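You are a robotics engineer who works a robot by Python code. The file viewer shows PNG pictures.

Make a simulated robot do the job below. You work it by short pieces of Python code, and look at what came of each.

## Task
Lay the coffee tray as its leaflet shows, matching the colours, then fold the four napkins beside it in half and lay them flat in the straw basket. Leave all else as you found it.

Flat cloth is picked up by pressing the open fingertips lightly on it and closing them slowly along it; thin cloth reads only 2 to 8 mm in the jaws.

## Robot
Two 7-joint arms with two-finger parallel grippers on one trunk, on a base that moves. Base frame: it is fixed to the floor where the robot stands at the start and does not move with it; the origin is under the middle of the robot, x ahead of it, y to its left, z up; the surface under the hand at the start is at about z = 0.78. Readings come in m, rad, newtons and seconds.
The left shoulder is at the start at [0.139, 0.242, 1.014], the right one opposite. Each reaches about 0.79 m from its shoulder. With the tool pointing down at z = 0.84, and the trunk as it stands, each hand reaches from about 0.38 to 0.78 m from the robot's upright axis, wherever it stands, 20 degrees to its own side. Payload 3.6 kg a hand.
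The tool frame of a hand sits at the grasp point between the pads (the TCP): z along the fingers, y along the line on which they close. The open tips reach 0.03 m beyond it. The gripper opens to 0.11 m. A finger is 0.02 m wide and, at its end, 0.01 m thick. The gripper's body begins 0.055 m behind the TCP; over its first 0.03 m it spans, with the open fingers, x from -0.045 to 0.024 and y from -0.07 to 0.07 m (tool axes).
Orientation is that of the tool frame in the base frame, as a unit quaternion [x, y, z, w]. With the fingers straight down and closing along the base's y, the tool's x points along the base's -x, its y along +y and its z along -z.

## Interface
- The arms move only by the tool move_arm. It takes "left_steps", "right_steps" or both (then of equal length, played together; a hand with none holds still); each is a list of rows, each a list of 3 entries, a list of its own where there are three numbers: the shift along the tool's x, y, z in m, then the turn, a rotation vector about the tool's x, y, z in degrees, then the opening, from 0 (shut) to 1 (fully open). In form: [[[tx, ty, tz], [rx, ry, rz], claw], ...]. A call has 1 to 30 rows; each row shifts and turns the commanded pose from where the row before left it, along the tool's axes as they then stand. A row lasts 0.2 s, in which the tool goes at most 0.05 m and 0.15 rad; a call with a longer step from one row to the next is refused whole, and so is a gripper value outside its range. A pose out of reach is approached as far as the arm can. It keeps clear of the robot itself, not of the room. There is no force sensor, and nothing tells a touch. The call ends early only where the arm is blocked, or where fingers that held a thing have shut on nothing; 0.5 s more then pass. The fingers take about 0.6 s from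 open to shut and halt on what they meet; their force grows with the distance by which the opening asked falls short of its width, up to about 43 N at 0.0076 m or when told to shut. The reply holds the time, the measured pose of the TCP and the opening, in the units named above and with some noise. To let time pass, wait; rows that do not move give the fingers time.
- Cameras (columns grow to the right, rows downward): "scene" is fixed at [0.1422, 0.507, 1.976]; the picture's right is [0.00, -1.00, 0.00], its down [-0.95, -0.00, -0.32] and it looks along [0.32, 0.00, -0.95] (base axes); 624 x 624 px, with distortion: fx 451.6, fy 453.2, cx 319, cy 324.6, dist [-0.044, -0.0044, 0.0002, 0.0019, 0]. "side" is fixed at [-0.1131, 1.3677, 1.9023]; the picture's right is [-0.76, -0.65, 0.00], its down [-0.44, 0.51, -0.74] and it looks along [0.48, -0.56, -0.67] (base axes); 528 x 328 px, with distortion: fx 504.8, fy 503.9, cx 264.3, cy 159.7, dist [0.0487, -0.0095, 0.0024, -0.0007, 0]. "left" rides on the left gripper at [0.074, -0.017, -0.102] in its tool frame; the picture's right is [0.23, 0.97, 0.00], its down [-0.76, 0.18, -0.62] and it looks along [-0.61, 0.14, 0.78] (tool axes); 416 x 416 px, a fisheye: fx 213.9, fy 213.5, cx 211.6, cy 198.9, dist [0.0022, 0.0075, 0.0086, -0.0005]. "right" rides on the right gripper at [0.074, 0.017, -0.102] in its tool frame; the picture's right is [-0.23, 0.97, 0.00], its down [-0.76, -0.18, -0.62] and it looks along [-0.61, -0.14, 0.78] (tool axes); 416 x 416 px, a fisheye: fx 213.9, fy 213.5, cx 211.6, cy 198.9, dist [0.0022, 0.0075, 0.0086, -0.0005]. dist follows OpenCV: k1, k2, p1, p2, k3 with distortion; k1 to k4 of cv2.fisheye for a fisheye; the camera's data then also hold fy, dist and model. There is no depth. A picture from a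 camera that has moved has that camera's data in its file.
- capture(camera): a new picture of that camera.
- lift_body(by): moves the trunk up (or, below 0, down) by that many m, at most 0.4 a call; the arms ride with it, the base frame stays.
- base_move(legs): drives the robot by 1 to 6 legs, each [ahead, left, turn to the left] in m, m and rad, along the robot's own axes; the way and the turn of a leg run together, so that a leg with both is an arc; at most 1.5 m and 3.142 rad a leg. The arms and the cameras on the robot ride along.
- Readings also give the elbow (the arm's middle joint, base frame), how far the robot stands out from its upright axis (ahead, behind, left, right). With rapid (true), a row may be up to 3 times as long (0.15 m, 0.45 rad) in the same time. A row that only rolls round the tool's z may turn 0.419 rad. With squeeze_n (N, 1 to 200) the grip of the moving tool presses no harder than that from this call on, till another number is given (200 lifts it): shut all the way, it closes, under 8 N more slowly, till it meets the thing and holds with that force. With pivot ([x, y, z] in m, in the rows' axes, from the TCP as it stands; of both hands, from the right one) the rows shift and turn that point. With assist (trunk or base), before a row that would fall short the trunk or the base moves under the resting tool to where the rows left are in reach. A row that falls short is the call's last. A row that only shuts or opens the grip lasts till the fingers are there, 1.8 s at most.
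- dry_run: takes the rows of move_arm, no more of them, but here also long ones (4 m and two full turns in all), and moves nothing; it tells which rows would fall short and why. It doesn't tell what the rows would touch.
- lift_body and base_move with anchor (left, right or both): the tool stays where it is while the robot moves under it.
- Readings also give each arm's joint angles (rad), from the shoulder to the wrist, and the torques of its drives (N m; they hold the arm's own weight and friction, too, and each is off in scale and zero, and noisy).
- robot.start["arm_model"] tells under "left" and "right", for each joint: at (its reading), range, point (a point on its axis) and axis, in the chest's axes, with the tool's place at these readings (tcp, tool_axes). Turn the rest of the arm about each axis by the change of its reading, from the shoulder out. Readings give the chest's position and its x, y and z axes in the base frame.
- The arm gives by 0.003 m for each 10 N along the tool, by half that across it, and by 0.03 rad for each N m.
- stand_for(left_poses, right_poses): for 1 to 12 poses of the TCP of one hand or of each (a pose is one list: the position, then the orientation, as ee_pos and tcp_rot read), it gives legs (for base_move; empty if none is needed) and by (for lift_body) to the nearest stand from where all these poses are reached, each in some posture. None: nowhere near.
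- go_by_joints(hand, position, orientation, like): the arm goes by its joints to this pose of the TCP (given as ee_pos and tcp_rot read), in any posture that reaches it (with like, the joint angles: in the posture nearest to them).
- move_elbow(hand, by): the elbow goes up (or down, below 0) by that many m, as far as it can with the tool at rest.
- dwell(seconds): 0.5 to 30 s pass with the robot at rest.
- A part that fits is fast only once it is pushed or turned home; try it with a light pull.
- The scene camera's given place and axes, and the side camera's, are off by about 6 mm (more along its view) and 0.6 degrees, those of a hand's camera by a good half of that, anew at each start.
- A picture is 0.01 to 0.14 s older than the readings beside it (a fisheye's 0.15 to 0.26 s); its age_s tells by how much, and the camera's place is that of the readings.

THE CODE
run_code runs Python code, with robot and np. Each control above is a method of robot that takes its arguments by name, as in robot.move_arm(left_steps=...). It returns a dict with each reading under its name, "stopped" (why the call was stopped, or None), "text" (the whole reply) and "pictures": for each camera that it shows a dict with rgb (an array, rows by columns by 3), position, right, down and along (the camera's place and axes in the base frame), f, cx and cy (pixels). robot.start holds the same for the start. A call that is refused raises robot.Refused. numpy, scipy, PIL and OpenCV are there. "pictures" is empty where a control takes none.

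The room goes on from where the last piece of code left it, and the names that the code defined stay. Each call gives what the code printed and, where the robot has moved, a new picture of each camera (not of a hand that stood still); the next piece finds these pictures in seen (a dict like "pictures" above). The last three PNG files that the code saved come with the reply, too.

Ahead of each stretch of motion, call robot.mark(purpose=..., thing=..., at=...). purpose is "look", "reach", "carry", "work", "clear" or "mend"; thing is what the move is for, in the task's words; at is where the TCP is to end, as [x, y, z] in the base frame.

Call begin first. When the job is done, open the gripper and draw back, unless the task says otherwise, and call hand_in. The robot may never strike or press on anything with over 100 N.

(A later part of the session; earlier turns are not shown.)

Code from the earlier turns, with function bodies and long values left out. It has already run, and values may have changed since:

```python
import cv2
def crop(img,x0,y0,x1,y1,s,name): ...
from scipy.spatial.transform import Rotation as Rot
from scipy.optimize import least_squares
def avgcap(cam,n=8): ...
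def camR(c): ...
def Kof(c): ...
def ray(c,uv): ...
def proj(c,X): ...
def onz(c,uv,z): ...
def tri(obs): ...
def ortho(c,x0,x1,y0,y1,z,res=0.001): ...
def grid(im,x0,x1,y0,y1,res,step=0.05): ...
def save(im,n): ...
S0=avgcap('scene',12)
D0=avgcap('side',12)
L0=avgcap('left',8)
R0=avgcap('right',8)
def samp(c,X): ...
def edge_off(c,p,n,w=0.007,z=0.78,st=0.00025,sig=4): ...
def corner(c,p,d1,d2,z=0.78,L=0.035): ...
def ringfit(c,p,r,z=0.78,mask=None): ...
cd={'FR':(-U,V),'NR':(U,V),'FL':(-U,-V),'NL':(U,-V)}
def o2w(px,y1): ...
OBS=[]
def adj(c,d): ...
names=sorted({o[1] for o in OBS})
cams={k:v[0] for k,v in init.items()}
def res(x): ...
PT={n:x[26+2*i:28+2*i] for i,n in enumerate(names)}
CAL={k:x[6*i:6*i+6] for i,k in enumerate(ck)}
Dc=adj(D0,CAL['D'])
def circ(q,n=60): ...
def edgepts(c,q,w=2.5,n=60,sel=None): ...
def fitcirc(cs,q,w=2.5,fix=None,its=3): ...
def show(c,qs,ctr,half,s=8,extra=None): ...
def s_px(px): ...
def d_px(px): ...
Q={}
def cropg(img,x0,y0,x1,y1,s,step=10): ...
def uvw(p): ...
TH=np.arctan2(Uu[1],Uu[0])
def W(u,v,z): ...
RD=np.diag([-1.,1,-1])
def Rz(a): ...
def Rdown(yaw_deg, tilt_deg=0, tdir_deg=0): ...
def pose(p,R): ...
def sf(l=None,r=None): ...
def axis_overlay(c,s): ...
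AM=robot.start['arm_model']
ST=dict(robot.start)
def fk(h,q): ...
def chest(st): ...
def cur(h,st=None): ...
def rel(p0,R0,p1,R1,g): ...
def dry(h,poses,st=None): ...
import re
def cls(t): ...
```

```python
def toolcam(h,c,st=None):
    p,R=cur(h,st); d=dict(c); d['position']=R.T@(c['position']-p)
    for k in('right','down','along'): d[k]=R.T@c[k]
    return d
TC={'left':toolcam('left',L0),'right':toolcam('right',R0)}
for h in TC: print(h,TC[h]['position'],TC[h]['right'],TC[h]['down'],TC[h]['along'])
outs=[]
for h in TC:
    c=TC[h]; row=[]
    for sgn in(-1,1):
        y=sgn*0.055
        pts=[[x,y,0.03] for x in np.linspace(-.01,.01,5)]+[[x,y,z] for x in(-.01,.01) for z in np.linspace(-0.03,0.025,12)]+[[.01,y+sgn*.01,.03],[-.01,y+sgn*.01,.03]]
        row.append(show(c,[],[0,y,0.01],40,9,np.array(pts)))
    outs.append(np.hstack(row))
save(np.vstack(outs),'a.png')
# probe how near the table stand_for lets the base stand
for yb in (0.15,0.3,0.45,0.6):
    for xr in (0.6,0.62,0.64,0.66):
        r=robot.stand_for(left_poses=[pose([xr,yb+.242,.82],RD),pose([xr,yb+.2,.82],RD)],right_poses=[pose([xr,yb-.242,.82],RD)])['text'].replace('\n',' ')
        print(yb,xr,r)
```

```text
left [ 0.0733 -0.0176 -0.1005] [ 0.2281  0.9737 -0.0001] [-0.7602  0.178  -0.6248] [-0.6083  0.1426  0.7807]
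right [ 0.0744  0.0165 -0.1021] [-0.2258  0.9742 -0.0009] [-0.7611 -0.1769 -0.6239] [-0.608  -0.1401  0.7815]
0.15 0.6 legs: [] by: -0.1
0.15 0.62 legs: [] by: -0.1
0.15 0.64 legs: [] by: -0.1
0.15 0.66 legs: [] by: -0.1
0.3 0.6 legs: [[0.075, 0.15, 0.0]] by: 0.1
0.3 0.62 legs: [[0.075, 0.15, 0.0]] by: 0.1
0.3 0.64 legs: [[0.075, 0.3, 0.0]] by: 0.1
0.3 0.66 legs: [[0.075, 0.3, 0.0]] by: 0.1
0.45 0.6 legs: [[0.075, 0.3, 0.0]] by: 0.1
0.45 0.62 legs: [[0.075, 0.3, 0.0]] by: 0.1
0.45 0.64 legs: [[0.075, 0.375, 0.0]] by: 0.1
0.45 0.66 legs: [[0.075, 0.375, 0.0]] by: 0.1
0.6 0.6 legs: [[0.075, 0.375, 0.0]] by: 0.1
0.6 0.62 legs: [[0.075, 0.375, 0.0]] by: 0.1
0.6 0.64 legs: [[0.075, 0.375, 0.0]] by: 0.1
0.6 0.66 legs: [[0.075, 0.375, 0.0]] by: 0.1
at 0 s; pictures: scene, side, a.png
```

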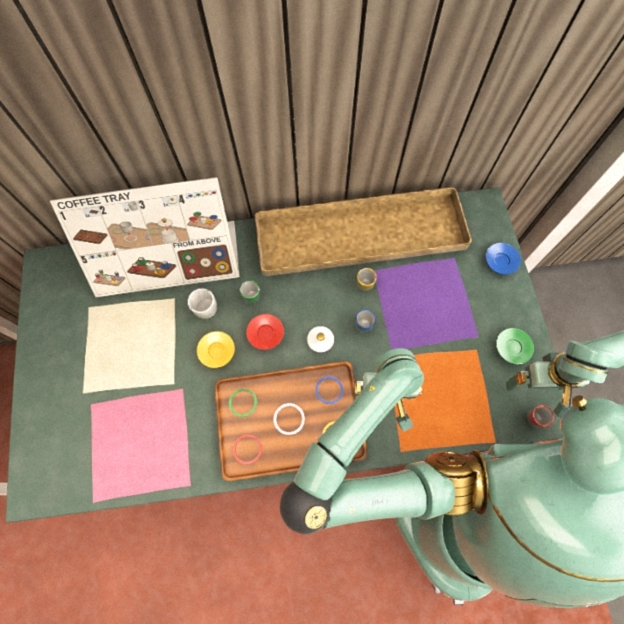

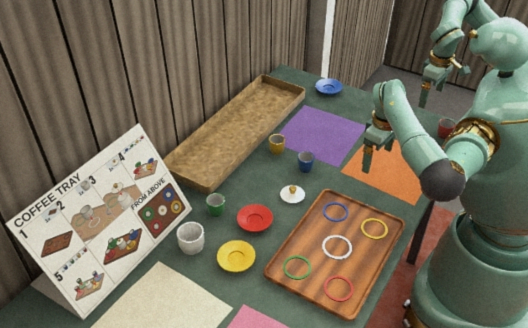

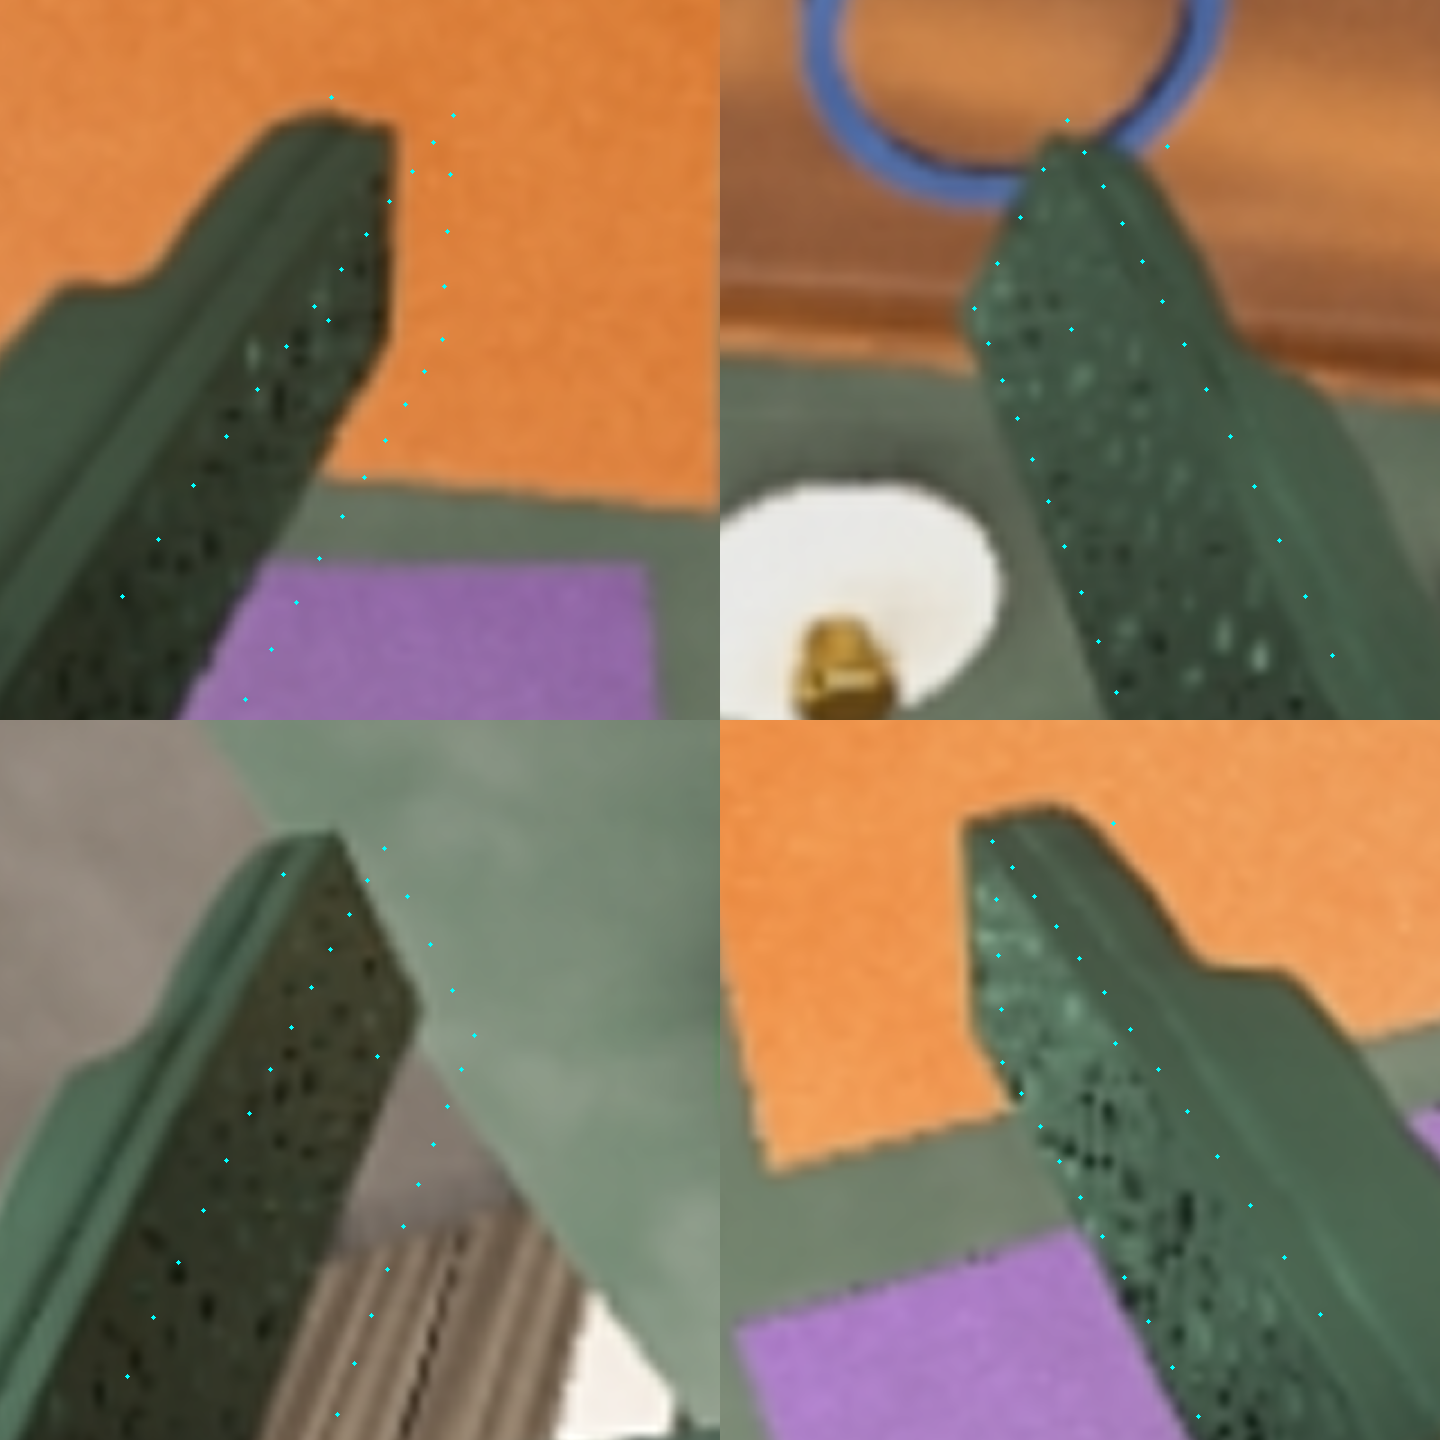

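```python
TC['left']['position']=np.array([0.074,-0.017,-0.102]); TC['right']['position']=np.array([0.074,0.017,-0.102])
TCold={'left':toolcam('left',L0),'right':toolcam('right',R0)}
al=np.array([-0.608,0.1413,0.7812]); rt=np.array([0.2268,0.974,0]); dn=np.cross(al,rt)
TC['left'].update(right=rt,down=dn,along=al); m=np.array([1,-1,1.]); TC['right'].update(right=-rt*m,down=dn*m,along=al*m)
tipobs={}
for h,d in {'left':{-1:[(397,128),(389,343)],1:[(332,134),(238,308)]},'right':{-1:[(336,108),(424,290)],1:[(242,100),(251,313)]}}.items():
    L=[]
    for sgn,pp in d.items():
        u=proj(TCold[h],[0,sgn*.055,.01])[0]; o=np.array([int(u[0]-40),int(u[1]-40)])
        for xs,p in zip((1,-1),pp): L.append((xs,sgn,o+np.array(p)/9))
    tipobs[h]=L
def place(tc,p,R):
    d=dict(tc); d['position']=p+R@tc['position']
    for k in('right','down','along'): d[k]=R@tc[k]
    return d
def toolpose_from_cam(h,c):
    R=camR(c)@camR(TC[h]).T; return c['position']-R@TC[h]['position'],R
T0={h:toolpose_from_cam(h,c) for h,c in(('left',L0),('right',R0))}
print(T0)
def res2(x):
    r=[];cc={}
    for i,k in enumerate('SD'):
        d=x[6*i:6*i+6]; cc[k]=adj(cams[k],d); r+=list(d[:3]/.005)+list(d[3:]/.007)
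    hw,tz,hy=x[38:41]; r+=[(hw-.01)/.0005,(tz-.03)/.001,(hy-.055)/.0005]
    for i,(k,h) in enumerate((('L','left'),('R','right'))):
        d=x[12+12*i:18+12*i]; e=x[18+12*i:24+12*i]
        r+=list(d[:3]/.0025)+list(d[3:]/.004)+list(e[:3]/.002)+list(e[3:]/.005)
        tc=adj(TC[h],d); p,R=T0[h]; cc[k]=place(tc,p+e[:3],Rot.from_rotvec(e[3:]).as_matrix()@R)
        for xs,sg,uv in tipobs[h]: r+=list((proj(tc,[xs*hw,sg*hy,tz])[0]-uv)/.4)
    zt,zr=x[36:38]; r.append((zt-.78)/.01)
    for k,n,uv in OBS:
        j=41+2*names.index(n); z=zt+0.001 if n[1:] in cd else zr
        r+=list((proj(cc[k],[x[j],x[j+1],z])[0]-uv)/0.3)
    return np.array(r)
x0=np.r_[np.zeros(36),.78,.79,.01,.03,.055,np.concatenate([PT[n] for n in names])]
f=least_squares(res2,x0,loss='soft_l1'); x=f.x
print(x[:36].reshape(6,6),x[36:41],f.cost)
MC={'left':adj(TC['left'],x[12:18]),'right':adj(TC['right'],x[24:30])}
for h in MC: print([np.round(proj(MC[h],[xs*x[38],sg*x[40],x[39]])[0]-uv,2) for xs,sg,uv in tipobs[h]])
PT2={n:x[41+2*i:43+2*i] for i,n in enumerate(names)}
for n in('white','red','oFR','uFR','cFL'): print(n,PT2[n],PT2[n]-PT[n])
X2=x.copy()
```

```text
{'left': (array([0.3332, 0.3547, 0.9609]), array([[-1.    , -0.0034, -0.0013],
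       [-0.0034,  1.    , -0.0036],
       [ 0.0013, -0.0036, -1.    ]])), 'right': (array([0.348 , 0.0071, 0.9822]), array([[-1.    , -0.005 ,  0.0078],
       [-0.005 ,  1.    ,  0.0009],
       [-0.0078,  0.0008, -1.    ]]))}
[[-0.001  -0.0016  0.0027 -0.0011 -0.0089 -0.0035]
 [ 0.0025 -0.0001 -0.0053 -0.0003 -0.0001  0.0015]
 [-0.0009  0.0018  0.004  -0.0053 -0.0007 -0.0014]
 [-0.0006  0.0016  0.0026  0.0058 -0.0002  0.0027]
 [-0.0025  0.0027 -0.0004  0.0019  0.0003 -0.0032]
 [ 0.0004 -0.0011 -0.0017 -0.0027  0.0015 -0.0005]] [0.7782 0.7907 0.0095 0.0296 0.0555] 15.75205595774667
[array([ 0.02, -0.06]), array([ 0.15, -0.01]), array([-0.44, -0.32]), array([0.13, 0.53])]
[array([0.03, 0.28]), array([-0.03, -0.06]), array([-0.1 , -0.11]), array([ 0.21, -0.03])]
white [0.2981 0.5828] [0.0015 0.0012]
red [0.2211 0.6884] [0.0014 0.0011]
oFR [0.4878 0.0667] [0.0018 0.0018]
uFR [0.7718 0.1006] [0.0017 0.002 ]
cFL [0.6153 1.1726] [0.0009 0.0015]
at 0 s; pictures: none, as the robot has not moved
```

```python
CAL['S']=X2[0:6];CAL['D']=X2[6:12];ZT=0.779;ZTR=0.791
Sc=adj(S0,CAL['S']);Dc=adj(D0,CAL['D']);PT=PT2
for n in Q:
    fix={2:0.7995} if n[1]=='s' else ({2:0.8325} if n[1]=='c' else None)
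    cs=[Sc] if n in('gs',) else [Sc,Dc]
    Q[n],m=fitcirc(cs,Q[n]+[.0015,.0013,-.001,0],w=1.5,fix=fix); print(n,Q[n],uvw(Q[n]))
def avgcap(cam,n=8):
    ps=[robot.capture(camera=cam)['pictures'][cam] for i in range(n)]
    p=dict(ps[-1]); p['rgb']=np.clip(np.mean([a['rgb'].astype(np.float32) for a in ps],0),0,255).astype(np.uint8)
    for k in('position','right','down','along'): p[k]=np.mean([a[k] for a in ps],0)
    p['sd']=np.std([a['position'] for a in ps],0)
    return p
def hand(h,n=8):
    c=avgcap(h,n); p,R=toolpose_from_cam(h,c); d=place(MC[h],p,R); d['rgb']=c['rgb']; d['tp']=p; d['tR']=R; d['sd']=c['sd']; return d
def scene(n=6): return adj(avgcap('scene',n),CAL['S'])
def side(n=6): return adj(avgcap('side',n),CAL['D'])
CMD={};GR={'left':1.0,'right':1.0}
def sync(*hs):
    for h in hs or('left','right'):
        d=hand(h,10); CMD[h]=(d['tp'],d['tR'])
sync(); print(CMD, hand('left')['sd'])
def prof(s):
    s=np.clip(s,0,1); a=0.3; vm=1/(1-a)
    f=lambda s: vm*(s/2-a/(2*np.pi)*np.sin(np.pi*s/a))
    return np.where(s<a,f(s),np.where(s>1-a,1-f(1-s),vm*(a/2+s-a)))
def plan(h,segs,start=None,g0=None):
    # segs: dicts p,R,g,v (peak m/row),ov (rows of overlap with the segment before),n (least rows)
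    p0,R0=start or CMD[h]; g0=GR[h] if g0 is None else g0
    for scale in np.arange(1,2.5,.04):
        L=[];p,R,g=p0,R0,g0;t=0
        for s in segs:
            p1=np.array(s.get('p',p),float);R1=s.get('R',R);g1=s.get('g',g)
            w=Rot.from_matrix(R1@R.T).as_rotvec()
            T=max(np.linalg.norm(p1-p)/s.get('v',.047)/.7,np.linalg.norm(w)/s.get('w',.14)/.7,s.get('n',2))*scale
            t0=max(t-s.get('ov',0)*scale,L[-1][0] if L else 0); L.append((t0,T,p1-p,w,g1-g)); t=max(t,t0+T); p,R,g=p1,R1,g1
        N=int(np.ceil(t-1e-6)); out=[]
        for k in range(1,N+1):
            tt=t*k/N; p=p0.copy();R=R0;g=g0
            for t0,T,dp,w,dg in L:
                s=float(prof((tt-t0)/T)); p=p+s*dp; R=Rot.from_rotvec(s*w).as_matrix()@R; g+=s*dg
            out.append((p,R,min(1,max(0,g))))
        rows=torows((p0,R0),out)
        if max(np.linalg.norm(r[0]) for r in rows)<.0495 and max(np.linalg.norm(r[1]) for r in rows)<8.5: return out
    raise Exception('no plan')
def torows(st,out):
    p,R=st;rows=[]
    for p1,R1,g in out: rows.append(rel(p,R,p1,R1,g)); p,R=p1,R1
    return rows
def report(r):
    global ST
    ST={**ST,**{k:v for k,v in r.items() if k!='pictures'}}
    print('t',r.get('t'),'stopped',r['stopped'],'base',ST['robot x, y, heading'],'chest',ST['chest position'])
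    for h in('left','right'):
        print(' ',h,np.array(ST[h+'_ee_pos']),'open',ST[h+'_opening'],'q',np.round(ST[h+'_joint angles'],2),'elb',np.round(ST[h+'_elbow'],2))
def check(left=None,right=None):
    kw={}
    N=max(len(o) for o in(left,right) if o)
    for h,o in(('left',left),('right',right)):
        if o:
            o=o+[o[-1]]*(N-len(o)); k=int(np.ceil(N/30)); oo=o[k-1::k] if (N%k==0) else o[k-1::k]+[o[-1]]
            kw[h+'_steps']=torows(CMD[h],oo[:30] if len(oo)<=30 else oo[:29]+[o[-1]])
    return robot.dry_run(**kw)['text']
def go(left=None,right=None,force=False,**kw):
    t=check(left,right)
    if 'fall short' in t and not force: raise Exception(t)
    N=max(len(o) for o in(left,right) if o); O={h:o+[o[-1]]*(N-len(o)) for h,o in(('left',left),('right',right)) if o}
    for i in range(0,N,30):
        r=robot.move_arm(**{h+'_steps':torows(CMD[h],o[i:i+30]) for h,o in O.items()},**kw)
        for h,o in O.items():
            e=o[i:i+30][-1]; CMD[h]=(e[0],e[1]); GR[h]=e[2]
        if r['stopped']: break
    report(r)
    for h in O:
        p,R=cur(h); print('  err',h,np.round((p-CMD[h][0])*1000,1),np.round(np.degrees(Rot.from_matrix(R@CMD[h][1].T).as_rotvec()),2))
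    if r['stopped']: print(r['text']); sync(); raise Exception('stopped')
    return r
def mark(purpose,thing,at): robot.mark(purpose=purpose,thing=thing,at=[round(float(a),4) for a in at])
# own IK
CP0,CR0=chest(robot.start)
def stand_chest(u,v,hd=0):
    Rb=Rz(TH+np.radians(hd)); return W(u,v,0)+Rb@CP0,Rb@CR0
def ik(h,ch,p,R,q0,qpref=None,its=60):
    cp,cR=ch; pt=cR.T@(p-cp); Rt=cR.T@R; q=np.array(q0,float); rg=np.array(AM[h]['range'])
    for i in range(its):
        pp,RR,pts,ax=fk(h,q); e=np.r_[pt-pp,.2*Rot.from_matrix(Rt@RR.T).as_rotvec()]
        J=np.vstack([np.cross(ax,pp-pts).T,.2*ax.T]); Ji=J.T@np.linalg.inv(J@J.T+1e-4*np.eye(6)); dq=Ji@e
        if qpref is not None and i<its-12: dq+=(np.eye(7)-Ji@J)@(qpref-q)*.2
        dq*=min(1,.3/max(1e-9,abs(dq).max())); q=np.clip(q+dq,rg[:,0],rg[:,1])
        if qpref is None and np.linalg.norm(e)<1e-5: break
    return q,np.linalg.norm(e),cp+cR@pts[3]
QP={'left':np.array([1.9,0.8,-1.0,1.5,0,0,0.]),'right':np.array([1.9,.8,-1.0,1.5,-1.6,1.9,-1.8])}
# mirror of the right arm's start posture
qr=np.array(ST['right_joint angles']); pr,Rr,ptsr,_=fk('right',qr)
import itertools
for sg in itertools.product((1,-1),repeat=4):
    q=qr.copy(); q[[2,4,5,6]]*=sg; pl,Rl,ptsl,_=fk('left',q)
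    if np.linalg.norm(pl-pr*[1,-1,1])<.01 and np.linalg.norm(Rl[:,0]-Rr[:,0]*[1,-1,1])<.05: print('mirror',sg,q)
```

```text
ys [0.4834 0.7863 0.7999 0.0516] [0.5923 0.7079]
rs [0.5342 0.6531 0.7995 0.0516] [0.6232 0.5687]
bs [ 0.7594 -0.0372  0.7995  0.0517] [ 0.746  -0.1469]
lid [0.5158 0.5003 0.7881 0.0377] [0.5829 0.4202]
bowl [0.6107 0.8283 0.8364 0.0371] [0.7244 0.731 ]
gc [0.6454 0.6967 0.8325 0.027 ] [0.7396 0.5958]
yc [0.6833 0.3709 0.8325 0.0281] [0.7299 0.2678]
bc [0.559  0.3786 0.8325 0.0249] [0.608  0.2935]
gs [ 0.4923 -0.033   0.7995  0.0516] [ 0.4823 -0.104 ]
rc [ 0.2977 -0.0653  0.8325  0.0281] [ 0.285  -0.1078]
{'left': (array([0.3332, 0.3547, 0.9609]), array([[-1.    , -0.0034, -0.0013],
       [-0.0034,  1.    , -0.0036],
       [ 0.0013, -0.0036, -1.    ]])), 'right': (array([0.348 , 0.0071, 0.9822]), array([[-1.    , -0.005 ,  0.0078],
       [-0.005 ,  1.    ,  0.0009],
       [-0.0078,  0.0008, -1.    ]]))} [0. 0. 0.]
mirror (1, 1, 1, 1) [ 2.375  0.194 -1.407  2.056 -1.676  1.913 -1.862]
at 0 s; pictures: none, as the robot has not moved
```

```python
def fkpose(h,st=None):
    st=st or ST; p,R,_,_=fk(h,st[h+'_joint angles']); cp,cR=chest(st); u,s,vt=np.linalg.svd(cR); cR=u@vt
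    return cp+cR@p,cR@R
T0={h:fkpose(h) for h in('left','right')}; print(T0)
f=least_squares(res2,X2,loss='soft_l1'); x=X2=f.x
print(x[:36].reshape(6,6),x[36:41],f.cost)
MC={'left':adj(TC['left'],x[12:18]),'right':adj(TC['right'],x[24:30])}
PT={n:x[41+2*i:43+2*i] for i,n in enumerate(names)}
CAL['S']=X2[0:6];CAL['D']=X2[6:12];Sc=adj(S0,CAL['S']);Dc=adj(D0,CAL['D'])
for n in Q:
    fix={2:0.800} if n[1]=='s' else ({2:0.833} if n[1]=='c' else None)
    Q[n],m=fitcirc([Sc] if n=='gs' else [Sc,Dc],Q[n],w=1.5,fix=fix); print(n,Q[n],uvw(Q[n]))
def hand(h,n=8):
    c=avgcap(h,n); p,R=fkpose(h); d=place(MC[h],p,R); d['rgb']=c['rgb']; d['tp']=p; d['tR']=R; return d
def sync(*hs):
    for h in hs or('left','right'): CMD[h]=fkpose(h)
sync()
QP={h:np.array([2.0,0.8,-1.2,1.5,-1.6,1.7,-1.6]) for h in('left','right')}
def RT(yaw,tilt=0): return Rdown(yaw,tilt,yaw)
def test(h,ch,name,u,v,z,R,q0=None):
    q,e,el=ik(h,ch,W(u,v,z),R,QP[h] if q0 is None else q0,QP[h]); print(h,name,np.round(q,2),round(e,4),'elbow',np.round(uvw(el),2),round(el[2],2)); return q
A=stand_chest(0,.53)
for yaw in(0,-40):
    test('left',A,'bowl',.724,.731,.845,RT(yaw*0,18)); test('left',A,'white',.379,.533,.857,RT(yaw,18))
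    test('left',A,'lid',.583,.42,.83,RT(yaw)); test('left',A,'rs',.623,.569,.82,RT(yaw))
for yaw in(-90,-45,0,45,90):
    test('left',A,'red %d'%yaw,.318,.649,.832,RT(yaw)); test('left',A,'yellow',.318,.418,.832,RT(yaw)); test('right',A,'green',.438,.648,.832,RT(yaw))
```

```text
{'left': (array([0.3321, 0.3548, 0.9631]), array([[-1.    , -0.0022, -0.0004],
       [-0.0022,  1.    , -0.0022],
       [ 0.0004, -0.0022, -1.    ]])), 'right': (array([0.3478, 0.0072, 0.982 ]), array([[-1.    , -0.0038,  0.008 ],
       [-0.0038,  1.    ,  0.0006],
       [-0.008 ,  0.0006, -1.    ]]))}
[[-0.0012 -0.0015  0.0031 -0.001  -0.0087 -0.0038]
 [ 0.0025 -0.0003 -0.0049 -0.0004 -0.      0.0012]
 [-0.001   0.0018  0.0041 -0.0052 -0.0006 -0.0015]
 [-0.0002  0.0015  0.0013  0.005  -0.0003  0.0034]
 [-0.0025  0.0026 -0.0004  0.0014  0.0004 -0.0036]
 [ 0.0001 -0.0011 -0.001  -0.0022  0.0017 -0.0001]] [0.7791 0.7917 0.0095 0.0297 0.0555] 14.754811649123738
ys [0.4828 0.7861 0.8009 0.0516] [0.5917 0.7078]
rs [0.5338 0.6529 0.8    0.0516] [0.6228 0.5686]
bs [ 0.7588 -0.0373  0.8     0.0517] [ 0.7454 -0.1469]
lid [0.5152 0.5003 0.7891 0.0377] [0.5823 0.4203]
bowl [0.6102 0.8281 0.8371 0.0371] [0.7238 0.7309]
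gc [0.645  0.6965 0.833  0.027 ] [0.7392 0.5956]
yc [0.6828 0.3707 0.833  0.0281] [0.7293 0.2678]
bc [0.5585 0.3785 0.833  0.0249] [0.6075 0.2935]
gs [ 0.4917 -0.0329  0.8     0.0516] [ 0.4818 -0.1038]
rc [ 0.297  -0.0645  0.8341  0.028 ] [ 0.2845 -0.1069]
left bowl [ 2.04  0.49 -1.77  1.2  -2.05  1.48 -2.83] 0.0 elbow [0.43 0.89] 1.05
left white [ 2.23  0.15 -1.7   2.29 -2.2   1.77 -1.54] 0.0 elbow [0.44 0.79] 1.11
left lid [ 2.03 -0.25 -1.76  0.89 -1.89  1.77 -2.57] 0.0 elbow [0.43 0.67] 1.04
left rs [ 2.03  0.18 -1.78  1.22 -1.92  1.72 -2.64] 0.0 elbow [0.45 0.8 ] 1.05
left bowl [ 2.04  0.49 -1.77  1.2  -2.05  1.48 -2.83] 0.0 elbow [0.43 0.89] 1.05
left white [ 2.19  0.3  -1.69  2.37 -2.18  1.54 -2.18] 0.0 elbow [0.43 0.84] 1.1
left lid [ 2.1  -0.27 -1.9   0.9  -1.69  1.67 -3.  ] 0.0487 elbow [0.43 0.66] 1.06
left rs [ 2.15  0.14 -1.99  1.23 -1.67  1.55 -3.  ] 0.0612 elbow [0.45 0.79] 1.07
left red -90 [ 2.41  0.53 -1.97  2.51 -1.83  1.35 -3.  ] 0.054 elbow [0.39 0.91] 1.14
left yellow [ 2.25 -0.22 -1.74  1.9  -1.75  1.47 -3.  ] 0.0159 elbow [0.42 0.67] 1.11
right green [ 1.97 -0.13 -1.6   1.56 -2.11  1.86 -0.47] 0.0 elbow [0.44 0.36] 1.03
left red -45 [ 2.13  0.59 -1.72  2.51 -2.01  1.68 -2.44] 0.0343 elbow [0.41 0.92] 1.07
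left yellow [ 2.14 -0.21 -1.68  1.9  -1.88  1.62 -2.33] 0.0 elbow [0.43 0.68] 1.08
right green [ 2.03 -0.14 -1.66  1.56 -1.99  1.77 -1.22] 0.0 elbow [0.44 0.36] 1.05
left red 0 [ 2.05  0.6  -1.65  2.51 -2.07  1.77 -1.69] 0.0334 elbow [0.41 0.92] 1.05
left yellow [ 2.09 -0.2  -1.65  1.9  -1.95  1.69 -1.56] 0.0 elbow [0.43 0.68] 1.07
right green [ 2.08 -0.14 -1.71  1.56 -1.92  1.7  -1.98] 0.0 elbow [0.44 0.36] 1.06
left red 45 [ 1.95  0.6  -1.57  2.51 -2.13  1.89 -0.96] 0.0323 elbow [0.41 0.92] 1.03
left yellow [ 2.02 -0.2  -1.61  1.9  -2.05  1.79 -0.82] 0.0 elbow [0.44 0.68] 1.04
right green [ 2.11 -0.15 -1.74  1.56 -1.86  1.65 -2.75] 0.0 elbow [0.44 0.36] 1.07
left red 90 [ 1.84  0.6  -1.47  2.51 -2.23  2.03 -0.24] 0.0309 elbow [0.41 0.92] 1.0
left yellow [ 1.91 -0.2  -1.55  1.9  -2.19  1.94 -0.1 ] 0.0 elbow [0.44 0.68] 1.02
right green [ 2.26 -0.18 -1.87  1.56 -1.62  1.46 -3.  ] 0.1007 elbow [0.43 0.37] 1.11
at 0 s; pictures: none, as the robot has not moved
```

```python
def test2(h,ch,name,u,v,z,R,qp):
    best=None
    for q7 in(-2,0,2):
        q0=qp.copy(); q0[6]=q7
        q,e,el=iks(h,ch,W(u,v,z),R,q0)
        if best is None or e<best[1]-1e-4: best=(q,e,el)
    q,e,el=best; print(h,name,np.round(q,2),round(e,4),'elbow',np.round(uvw(el),2),round(el[2],2)); return q
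def iks(h,ch,p,R,q0,its=50):
    cp,cR=ch; pt=cR.T@(p-cp); Rt=cR.T@R; q=np.array(q0,float); rg=np.array(AM[h]['range'])
    for i in range(its):
        pp,RR,pts,ax=fk(h,q); e=np.r_[pt-pp,.2*Rot.from_matrix(Rt@RR.T).as_rotvec()]
        J=np.vstack([np.cross(ax,pp-pts).T,.2*ax.T]); Ji=J.T@np.linalg.inv(J@J.T+1e-4*np.eye(6)); dq=Ji@e
        if i<its-12: dq+=(np.eye(7)-Ji@J)@((q0-q)*[0,0,1,0,0,0,0])*.5
        dq*=min(1,.3/max(1e-9,abs(dq).max())); q=np.clip(q+dq,rg[:,0],rg[:,1])
    return q,np.linalg.norm(e),cp+cR@pts[3]
A=stand_chest(-.03,.55)
for qp in (np.array([2,.5,-1.5,1.5,-2,1.7,0]),np.array([2,.5,-1.5,1.5,2.5,-1.7,0]),np.array([1.2,.9,-.8,1.5,2.5,-1.7,0])):
    print(qp)
    test2('left',A,'bowl',.724,.731,.845,RT(0,22),qp); test2('left',A,'white',.379,.533,.857,RT(0,22),qp)
    test2('left',A,'lid',.583,.42,.83,RT(0),qp); test2('left',A,'rs',.623,.569,.82,RT(0),qp);test2('left',A,'red',.318,.649,.832,RT(0),qp)
    test2('left',A,'yellow',.318,.418,.832,RT(0),qp)
print(dry('left',[(W(.6,.2,.9),RT(0,0))]))
print(dry('left',[(W(.69,.2,.9),RT(0,20))]))
print(dry('left',[(W(.4,.25,.9),RT(0,0)),(W(.72,.2,.85),RT(0,20))]))
```

```text
[ 2.   0.5 -1.5  1.5 -2.   1.7  0. ]
left bowl [ 1.89  0.4  -1.5   1.06 -2.32  1.57 -2.92] 0.0 elbow [0.41 0.89] 1.01
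left white [ 1.98  0.12 -1.55  2.19 -2.59  2.16 -1.85] 0.0 elbow [0.42 0.8 ] 1.04
left lid [ 1.91 -0.4  -1.51  0.38 -2.26  1.94 -2.91] 0.0507 elbow [0.38 0.64] 1.02
left rs [ 1.87  0.05 -1.5   0.95 -2.28  1.96 -2.88] 0.0 elbow [0.42 0.78] 1.0
left red [ 1.88  0.55 -1.5   2.47 -2.2   1.99 -1.87] 0.0 elbow [0.39 0.93] 1.01
left yellow [ 1.89 -0.23 -1.53  1.76 -2.23  1.98 -1.81] 0.0 elbow [0.41 0.69] 1.01
[ 2.   0.5 -1.5  1.5  2.5 -1.7  0. ]
left bowl [ 1.89  0.4  -1.5   1.06  1.75 -1.57  1.15] 0.0 elbow [0.41 0.88] 1.01
left white [ 1.99  0.12 -1.56  2.19  2.05 -2.14  2.79] 0.0 elbow [0.42 0.8 ] 1.04
left lid [ 1.91 -0.4  -1.51  0.38  2.14 -1.94  1.49] 0.051 elbow [0.38 0.64] 1.02
left rs [ 1.87  0.05 -1.5   0.95  2.14 -1.96  1.54] 0.0 elbow [0.42 0.78] 1.0
left red [ 1.89  0.55 -1.52  2.47  2.24 -1.97  2.57] 0.0 elbow [0.39 0.93] 1.01
left yellow [ 1.95 -0.22 -1.57  1.76  2.21 -1.9   2.59] 0.0 elbow [0.41 0.69] 1.02
[ 1.2  0.9 -0.8  1.5  2.5 -1.7  0. ]
left bowl [ 1.58  0.26 -0.8   1.06  1.37 -1.97  1.14] 0.0 elbow [0.41 0.85] 0.93
left white [ 1.76  0.1  -1.39  2.19  2.22 -2.57  3.  ] 0.0016 elbow [0.42 0.79] 0.97
left lid [ 1.77 -0.4  -0.93  0.43  1.61 -2.14  1.57] 0.0683 elbow [0.39 0.65] 0.99
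left rs [ 1.56 -0.09 -0.8   0.95  1.76 -2.51  1.74] 0.0 elbow [0.41 0.74] 0.93
left red [ 1.5   0.47 -1.16  2.47  2.59 -2.63  3.  ] 0.0004 elbow [0.38 0.91] 0.91
left yellow [ 1.54 -0.28 -1.3   1.76  2.34 -2.62  3.  ] 0.0005 elbow [0.38 0.68] 0.91
every row is in reach
every row is in reach
every row is in reach
at 0 s; pictures: scene, side
```

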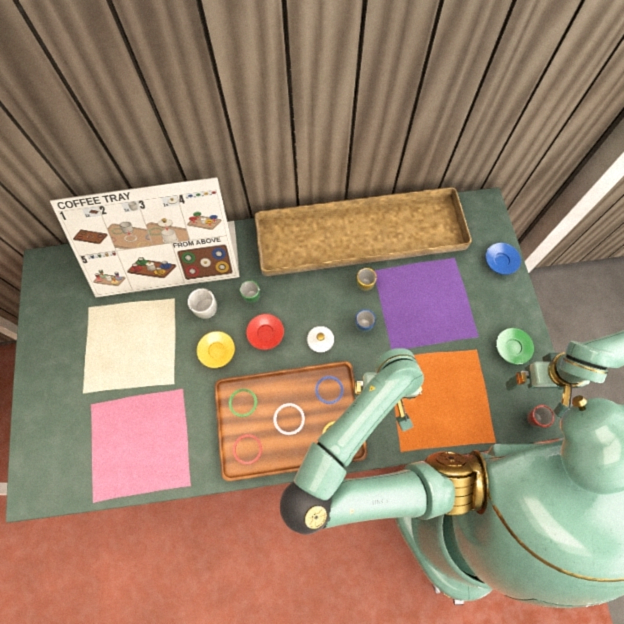

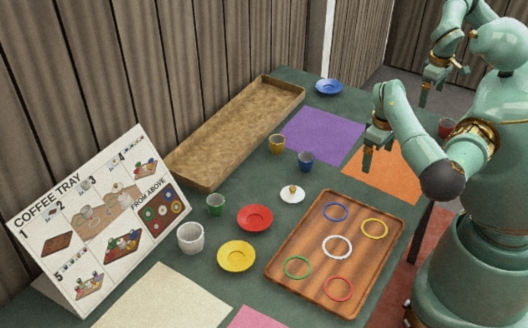

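```python
OB={n:uvw(Q[n]) for n in Q}; RG={n:uvw(PT[n]) for n in('white','red','green','blue','yellow')}
dest={'bowl':'white','lid':'white','rs':'red','rc':'red','gs':'green','gc':'green','bs':'blue','bc':'blue','ys':'yellow','yc':'yellow'}
def okpt(h,st,pt,tilt):
    sg=1 if h=='left' else -1; a=np.radians(st[2]); d=pt-np.array(st[:2]); x=d[0]*np.cos(a)+d[1]*np.sin(a); y=sg*(-d[0]*np.sin(a)+d[1]*np.cos(a))
    r=np.array([x-.139,y-.242]); D=np.linalg.norm(r); D2=D-.19*np.sin(np.radians(tilt)) if D>.45 else D
    if D2>.582 or D2<.255: return False
    al=np.arccos((.313**2+D2**2-.289**2)/(2*.313*D2)); b=np.arctan2(r[1],r[0])
    if al+b<-.3: return False
    if y<.25 and x<.315: return False
    return True
def can(st,tilt):
    out={}
    for n in dest:
        for h in('left','right'):
            if okpt(h,st,OB[n],tilt) and okpt(h,st,RG[dest[n]],tilt): out[n]=out.get(n,'')+h[0]
    return out
resu=[]
for u in(-.06,-.03,0,.025):
  for v in np.arange(.1,.75,.025):
    for hd in range(-40,45,5):
        c=can((u,v,hd),18); resu.append(((u,round(v,3),hd),c))
resu.sort(key=lambda a:-len(a[1]))
for r in resu[:25]: print(r)
print()
for r in [r for r in resu if 'bowl' in r[1] and 'lid' in r[1]][:15]: print(r)
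print()
for r in [r for r in resu if all(k in r[1] for k in('gs','bs','rc'))][:15]: print(r)
```

```text
((0.025, np.float64(0.25), 40), {'lid': 'r', 'rs': 'r', 'rc': 'r', 'gs': 'r', 'gc': 'r', 'bs': 'r', 'bc': 'r', 'ys': 'r', 'yc': 'r'})
((0.025, np.float64(0.275), 35), {'lid': 'r', 'rs': 'lr', 'rc': 'r', 'gs': 'r', 'gc': 'r', 'bs': 'r', 'bc': 'r', 'ys': 'lr', 'yc': 'r'})
((-0.03, np.float64(0.3), 25), {'lid': 'lr', 'rs': 'lr', 'rc': 'r', 'gs': 'r', 'bs': 'r', 'bc': 'r', 'ys': 'l', 'yc': 'r'})
((-0.03, np.float64(0.3), 30), {'lid': 'r', 'rs': 'r', 'rc': 'r', 'gs': 'r', 'bs': 'r', 'bc': 'r', 'ys': 'l', 'yc': 'r'})
((-0.03, np.float64(0.325), 20), {'lid': 'lr', 'rs': 'lr', 'rc': 'r', 'gs': 'r', 'bs': 'r', 'bc': 'r', 'ys': 'l', 'yc': 'r'})
((-0.03, np.float64(0.325), 25), {'lid': 'r', 'rs': 'lr', 'rc': 'r', 'gs': 'r', 'bs': 'r', 'bc': 'r', 'ys': 'l', 'yc': 'r'})
((-0.03, np.float64(0.325), 30), {'lid': 'r', 'rs': 'r', 'rc': 'r', 'gs': 'r', 'bs': 'r', 'bc': 'r', 'ys': 'l', 'yc': 'r'})
((-0.03, np.float64(0.45), 5), {'bowl': 'l', 'lid': 'lr', 'rs': 'r', 'rc': 'r', 'gs': 'r', 'bc': 'r', 'ys': 'l', 'yc': 'r'})
((-0.03, np.float64(0.6), -10), {'bowl': 'l', 'lid': 'lr', 'rs': 'r', 'rc': 'r', 'gs': 'r', 'gc': 'l', 'bc': 'r', 'ys': 'l'})
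((-0.03, np.float64(0.625), -15), {'bowl': 'l', 'lid': 'lr', 'rs': 'r', 'rc': 'r', 'gs': 'r', 'gc': 'l', 'bc': 'r', 'ys': 'l'})
((-0.03, np.float64(0.625), -10), {'bowl': 'l', 'lid': 'lr', 'rs': 'r', 'rc': 'r', 'gs': 'r', 'gc': 'l', 'bc': 'r', 'ys': 'l'})
((0, np.float64(0.275), 35), {'lid': 'r', 'rs': 'r', 'rc': 'r', 'gs': 'r', 'bs': 'r', 'bc': 'r', 'ys': 'l', 'yc': 'r'})
((0, np.float64(0.3), 30), {'lid': 'r', 'rs': 'lr', 'rc': 'r', 'gs': 'r', 'bs': 'r', 'bc': 'r', 'ys': 'l', 'yc': 'r'})
((0, np.float64(0.3), 35), {'lid': 'r', 'rs': 'r', 'rc': 'r', 'gs': 'r', 'gc': 'r', 'bs': 'r', 'bc': 'r', 'ys': 'l'})
((0, np.float64(0.325), 25), {'lid': 'lr', 'rs': 'lr', 'rc': 'r', 'gs': 'r', 'bs': 'r', 'bc': 'r', 'ys': 'l', 'yc': 'r'})
((0, np.float64(0.35), 20), {'lid': 'lr', 'rs': 'lr', 'rc': 'r', 'gs': 'r', 'bs': 'r', 'bc': 'r', 'ys': 'l', 'yc': 'r'})
((0.025, np.float64(0.275), 40), {'lid': 'r', 'rs': 'r', 'rc': 'r', 'gs': 'r', 'gc': 'r', 'bs': 'r', 'bc': 'r', 'ys': 'l'})
((-0.06, np.float64(0.25), 35), {'lid': 'r', 'rs': 'r', 'rc': 'r', 'gs': 'r', 'bs': 'r', 'bc': 'r', 'yc': 'r'})
((-0.06, np.float64(0.25), 40), {'lid': 'r', 'rs': 'r', 'rc': 'r', 'gs': 'r', 'bs': 'r', 'bc': 'r', 'yc': 'r'})
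((-0.06, np.float64(0.275), 30), {'lid': 'r', 'rs': 'r', 'rc': 'r', 'gs': 'r', 'bs': 'r', 'bc': 'r', 'yc': 'r'})
((-0.06, np.float64(0.275), 35), {'lid': 'r', 'rs': 'r', 'rc': 'r', 'gs': 'r', 'bs': 'r', 'bc': 'r', 'yc': 'r'})
((-0.06, np.float64(0.275), 40), {'lid': 'r', 'rs': 'r', 'rc': 'r', 'gs': 'r', 'bs': 'r', 'bc': 'r', 'yc': 'r'})
((-0.06, np.float64(0.325), 20), {'lid': 'lr', 'rs': 'lr', 'rc': 'r', 'gs': 'r', 'bc': 'r', 'ys': 'l', 'yc': 'r'})
((-0.06, np.float64(0.325), 25), {'lid': 'r', 'rs': 'r', 'rc': 'r', 'gs': 'r', 'bc': 'r', 'ys': 'l', 'yc': 'r'})
((-0.06, np.float64(0.35), 20), {'lid': 'r', 'rs': 'lr', 'rc': 'r', 'gs': 'r', 'bc': 'r', 'ys': 'l', 'yc': 'r'})

((-0.03, np.float64(0.45), 5), {'bowl': 'l', 'lid': 'lr', 'rs': 'r', 'rc': 'r', 'gs': 'r', 'bc': 'r', 'ys': 'l', 'yc': 'r'})
((-0.03, np.float64(0.6), -10), {'bowl': 'l', 'lid': 'lr', 'rs': 'r', 'rc': 'r', 'gs': 'r', 'gc': 'l', 'bc': 'r', 'ys': 'l'})
((-0.03, np.float64(0.625), -15), {'bowl': 'l', 'lid': 'lr', 'rs': 'r', 'rc': 'r', 'gs': 'r', 'gc': 'l', 'bc': 'r', 'ys': 'l'})
((-0.03, np.float64(0.625), -10), {'bowl': 'l', 'lid': 'lr', 'rs': 'r', 'rc': 'r', 'gs': 'r', 'gc': 'l', 'bc': 'r', 'ys': 'l'})
((-0.06, np.float64(0.575), -5), {'bowl': 'l', 'lid': 'lr', 'rs': 'lr', 'rc': 'r', 'gs': 'r', 'bc': 'r', 'ys': 'l'})
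((-0.06, np.float64(0.6), -10), {'bowl': 'l', 'lid': 'lr', 'rs': 'lr', 'rc': 'r', 'gs': 'r', 'bc': 'r', 'ys': 'l'})
((-0.06, np.float64(0.6), -5), {'bowl': 'l', 'lid': 'r', 'rs': 'lr', 'rc': 'r', 'gs': 'r', 'bc': 'r', 'ys': 'l'})
((-0.06, np.float64(0.625), -5), {'bowl': 'l', 'lid': 'r', 'rs': 'lr', 'rc': 'r', 'gs': 'r', 'bc': 'r', 'ys': 'l'})
((-0.06, np.float64(0.675), -20), {'bowl': 'l', 'lid': 'lr', 'rs': 'l', 'rc': 'r', 'gc': 'l', 'bc': 'r', 'ys': 'l'})
((-0.03, np.float64(0.5), 5), {'bowl': 'l', 'lid': 'lr', 'rs': 'r', 'rc': 'r', 'gs': 'r', 'bc': 'r', 'ys': 'l'})
((-0.03, np.float64(0.525), 0), {'bowl': 'l', 'lid': 'lr', 'rs': 'r', 'rc': 'r', 'gs': 'r', 'bc': 'r', 'ys': 'l'})
((-0.03, np.float64(0.575), -5), {'bowl': 'l', 'lid': 'lr', 'rs': 'r', 'rc': 'r', 'gs': 'r', 'bc': 'r', 'ys': 'l'})
((-0.03, np.float64(0.575), 0), {'bowl': 'l', 'lid': 'r', 'rs': 'lr', 'rc': 'r', 'gs': 'r', 'bc': 'r', 'ys': 'l'})
((-0.03, np.float64(0.6), -5), {'bowl': 'l', 'lid': 'lr', 'rs': 'lr', 'rc': 'r', 'gs': 'r', 'bc': 'r', 'ys': 'l'})
((-0.03, np.float64(0.65), -15), {'bowl': 'l', 'lid': 'lr', 'rs': 'r', 'rc': 'r', 'gc': 'l', 'bc': 'r', 'ys': 'l'})

((0.025, np.float64(0.25), 40), {'lid': 'r', 'rs': 'r', 'rc': 'r', 'gs': 'r', 'gc': 'r', 'bs': 'r', 'bc': 'r', 'ys': 'r', 'yc': 'r'})
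((0.025, np.float64(0.275), 35), {'lid': 'r', 'rs': 'lr', 'rc': 'r', 'gs': 'r', 'gc': 'r', 'bs': 'r', 'bc': 'r', 'ys': 'lr', 'yc': 'r'})
((-0.03, np.float64(0.3), 25), {'lid': 'lr', 'rs': 'lr', 'rc': 'r', 'gs': 'r', 'bs': 'r', 'bc': 'r', 'ys': 'l', 'yc': 'r'})
((-0.03, np.float64(0.3), 30), {'lid': 'r', 'rs': 'r', 'rc': 'r', 'gs': 'r', 'bs': 'r', 'bc': 'r', 'ys': 'l', 'yc': 'r'})
((-0.03, np.float64(0.325), 20), {'lid': 'lr', 'rs': 'lr', 'rc': 'r', 'gs': 'r', 'bs': 'r', 'bc': 'r', 'ys': 'l', 'yc': 'r'})
((-0.03, np.float64(0.325), 25), {'lid': 'r', 'rs': 'lr', 'rc': 'r', 'gs': 'r', 'bs': 'r', 'bc': 'r', 'ys': 'l', 'yc': 'r'})
((-0.03, np.float64(0.325), 30), {'lid': 'r', 'rs': 'r', 'rc': 'r', 'gs': 'r', 'bs': 'r', 'bc': 'r', 'ys': 'l', 'yc': 'r'})
((0, np.float64(0.275), 35), {'lid': 'r', 'rs': 'r', 'rc': 'r', 'gs': 'r', 'bs': 'r', 'bc': 'r', 'ys': 'l', 'yc': 'r'})
((0, np.float64(0.3), 30), {'lid': 'r', 'rs': 'lr', 'rc': 'r', 'gs': 'r', 'bs': 'r', 'bc': 'r', 'ys': 'l', 'yc': 'r'})
((0, np.float64(0.3), 35), {'lid': 'r', 'rs': 'r', 'rc': 'r', 'gs': 'r', 'gc': 'r', 'bs': 'r', 'bc': 'r', 'ys': 'l'})
((0, np.float64(0.325), 25), {'lid': 'lr', 'rs': 'lr', 'rc': 'r', 'gs': 'r', 'bs': 'r', 'bc': 'r', 'ys': 'l', 'yc': 'r'})
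((0, np.float64(0.35), 20), {'lid': 'lr', 'rs': 'lr', 'rc': 'r', 'gs': 'r', 'bs': 'r', 'bc': 'r', 'ys': 'l', 'yc': 'r'})
((0.025, np.float64(0.275), 40), {'lid': 'r', 'rs': 'r', 'rc': 'r', 'gs': 'r', 'gc': 'r', 'bs': 'r', 'bc': 'r', 'ys': 'l'})
((-0.06, np.float64(0.25), 35), {'lid': 'r', 'rs': 'r', 'rc': 'r', 'gs': 'r', 'bs': 'r', 'bc': 'r', 'yc': 'r'})
((-0.06, np.float64(0.25), 40), {'lid': 'r', 'rs': 'r', 'rc': 'r', 'gs': 'r', 'bs': 'r', 'bc': 'r', 'yc': 'r'})
at 0 s; pictures: none, as the robot has not moved
```

```python
def basepose():
    x,y,a=ST['robot x, y, heading']; return np.r_[uvw([x,y]),np.degrees(a-TH)]
def leg_to(u,v,hd,frm=None):
    x,y,a=frm if frm is not None else ST['robot x, y, heading']; t=W(u,v,0); th=TH+np.radians(hd)-a
    d=Rz(-a-th/2)@(t-[x,y,0]); d/=np.sinc(th/2/np.pi)
    return [float(d[0]),float(d[1]),float(th)]
def drive(u,v,hd,**kw):
    r=robot.base_move(legs=[leg_to(u,v,hd)],**kw); report(r); sync(); print('base in table frame',basepose())
    if r['stopped']: print(r['text'])
    return r
print(leg_to(0,.45,0))
mark('reach','sugar bowl',[Q['bowl'][0],Q['bowl'][1],0.84])
r=drive(0,.45,0); print(r['text'])
```

```text
[-0.03121014890167963, 0.449320624305873, 0.1445441962825409]
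t 3.5 stopped None base [-0.0593, 0.4424, 0.142] chest [0.0564, 0.462, 1.0202]
  left [0.2155 0.8429 0.9625] open 0.1099 q [ 0.88  1.98 -0.11  2.43  2.78 -1.94  1.36] elb [-0.04  0.98  1.13]
  right [0.2805 0.5013 0.9824] open 0.1099 q [ 2.38  0.19 -1.41  2.05 -1.67  1.92 -1.86] elb [0.39 0.23 1.16]
base in table frame [ 0.0055  0.4463 -0.2031]
t: 3.5
left_ee_pos: [0.2155, 0.8429, 0.9625]
left_tcp_rot: [-0.072, 0.997, -0.002, -0.001]
left_opening: 0.1099
left_joint angles: [0.88, 1.976, -0.11, 2.433, 2.775, -1.937, 1.365]
left_joint torques: [3.12, 8.88, 5.38, -3.63, 0.06, 0.03, 0.0]
left_elbow: [-0.037, 0.9831, 1.132]
right_ee_pos: [0.2805, 0.5013, 0.9824]
right_tcp_rot: [-0.073, 0.997, 0.0, 0.003]
right_opening: 0.1099
right_joint angles: [2.377, 0.194, -1.407, 2.054, -1.674, 1.915, -1.864]
right_joint torques: [10.11, 3.11, 6.18, -2.97, 0.14, 0.02, 0.19]
right_elbow: [0.3869, 0.232, 1.1581]
trunk travel left (down, up): [-0.134, 0.629]
robot x, y, heading: [-0.0593, 0.4424, 0.142]
stands out: [0.49, 0.28, 0.61, 0.34]
chest position: [0.0564, 0.462, 1.0202]
chest axes: [[0.9331, 0.1336, -0.3339], [-0.1419, 0.9899, -0.0004], [0.3305, 0.0478, 0.9426]]
at 3 s; pictures: scene, right, left, side
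```

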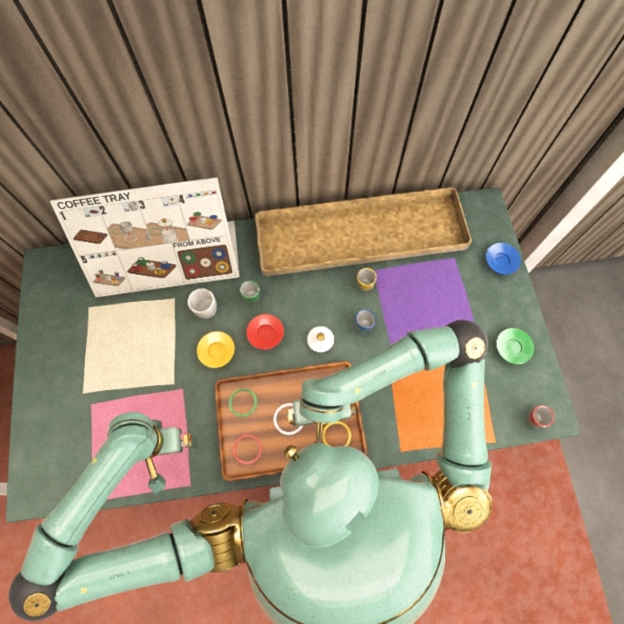

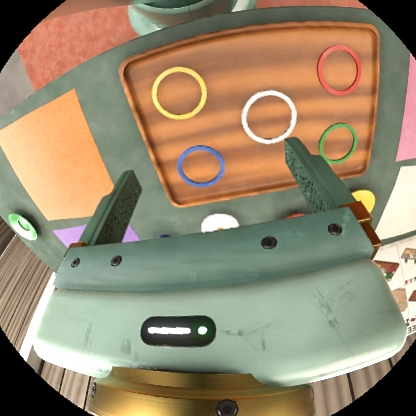

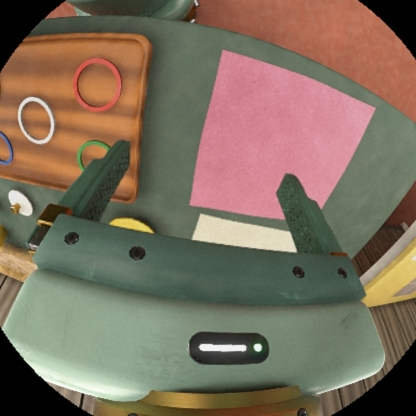

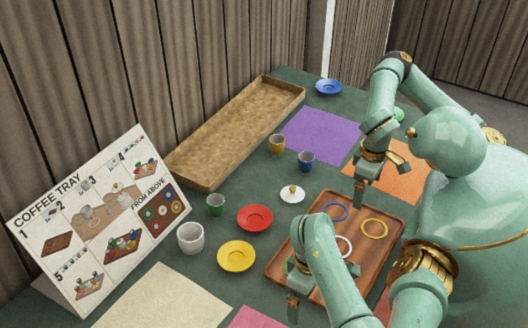

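```python
Hr=hand('right');Hl=hand('left');S1=scene();D1=side()
for h in CMD: print(h,CMD[h][0],cur(h)[0])
for n in RG:
    p,r=ringfit(Hr,PT[n],.035,z=.7917); print('R',n,np.round((p-PT[n])*1000,1),round(r,4))
for n in('white','red'):
    p,r=ringfit(Hl,PT[n],.035,z=.7917); print('L',n,np.round((p-PT[n])*1000,1),round(r,4))
for n in('pNR','pNL','pFR'):
    print(n,np.round((corner(Hl,PT[n],*cd[n[1:]])-PT[n])*1000,1))
save(np.hstack([show(Hr,[[*PT['white'],.7917,.034],[*PT['white'],.7917,.04]],[*PT['white'],.79],45,8),show(Hr,[],[*PT['blue']+[.03,-.04],.79],45,8)]),'a.png')
def basepose():
    cp,cR=chest(ST); a=np.arctan2(-cR[0,1],cR[1,1]); b=cp-Rz(a)@[.1220,0,0]; return np.r_[uvw(b),np.degrees(a-TH)]
print(basepose())
Rb=RT(-5,14); pb=np.array([*Q['bowl'][:2],0.832])
o=plan('left',[dict(p=pb-Rb[:,2]*0.085,R=Rb)]); print(len(o),check(left=o))
o=plan('left',[dict(p=pb-Rb[:,2]*0.085,R=Rb),dict(p=pb)]); print(len(o),check(left=o))
```

```text
left [0.2153 0.843  0.963 ] [0.2155 0.8429 0.9625]
right [0.2803 0.5011 0.9827] [0.2805 0.5013 0.9824]
R white [2.3 2.1] 0.0373
R red [2.1 0.2] 0.0336
R green [2.6 2.7] 0.0341
R blue [2.3 1.2] 0.0341
R yellow [1.7 1.3] 0.034
L white [ 2.2 -3. ] 0.0371
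L red [ 1.5 -0.1] 0.0332
pNR [ 2.9 -2. ]
pNL [ 4.3 -4.4]
pFR [ 1.9 -3.1]
[ 0.0008  0.4493 -0.1814]
12 every row is in reach
15 every row is in reach
at 3 s; pictures: scene, side, a.png
```

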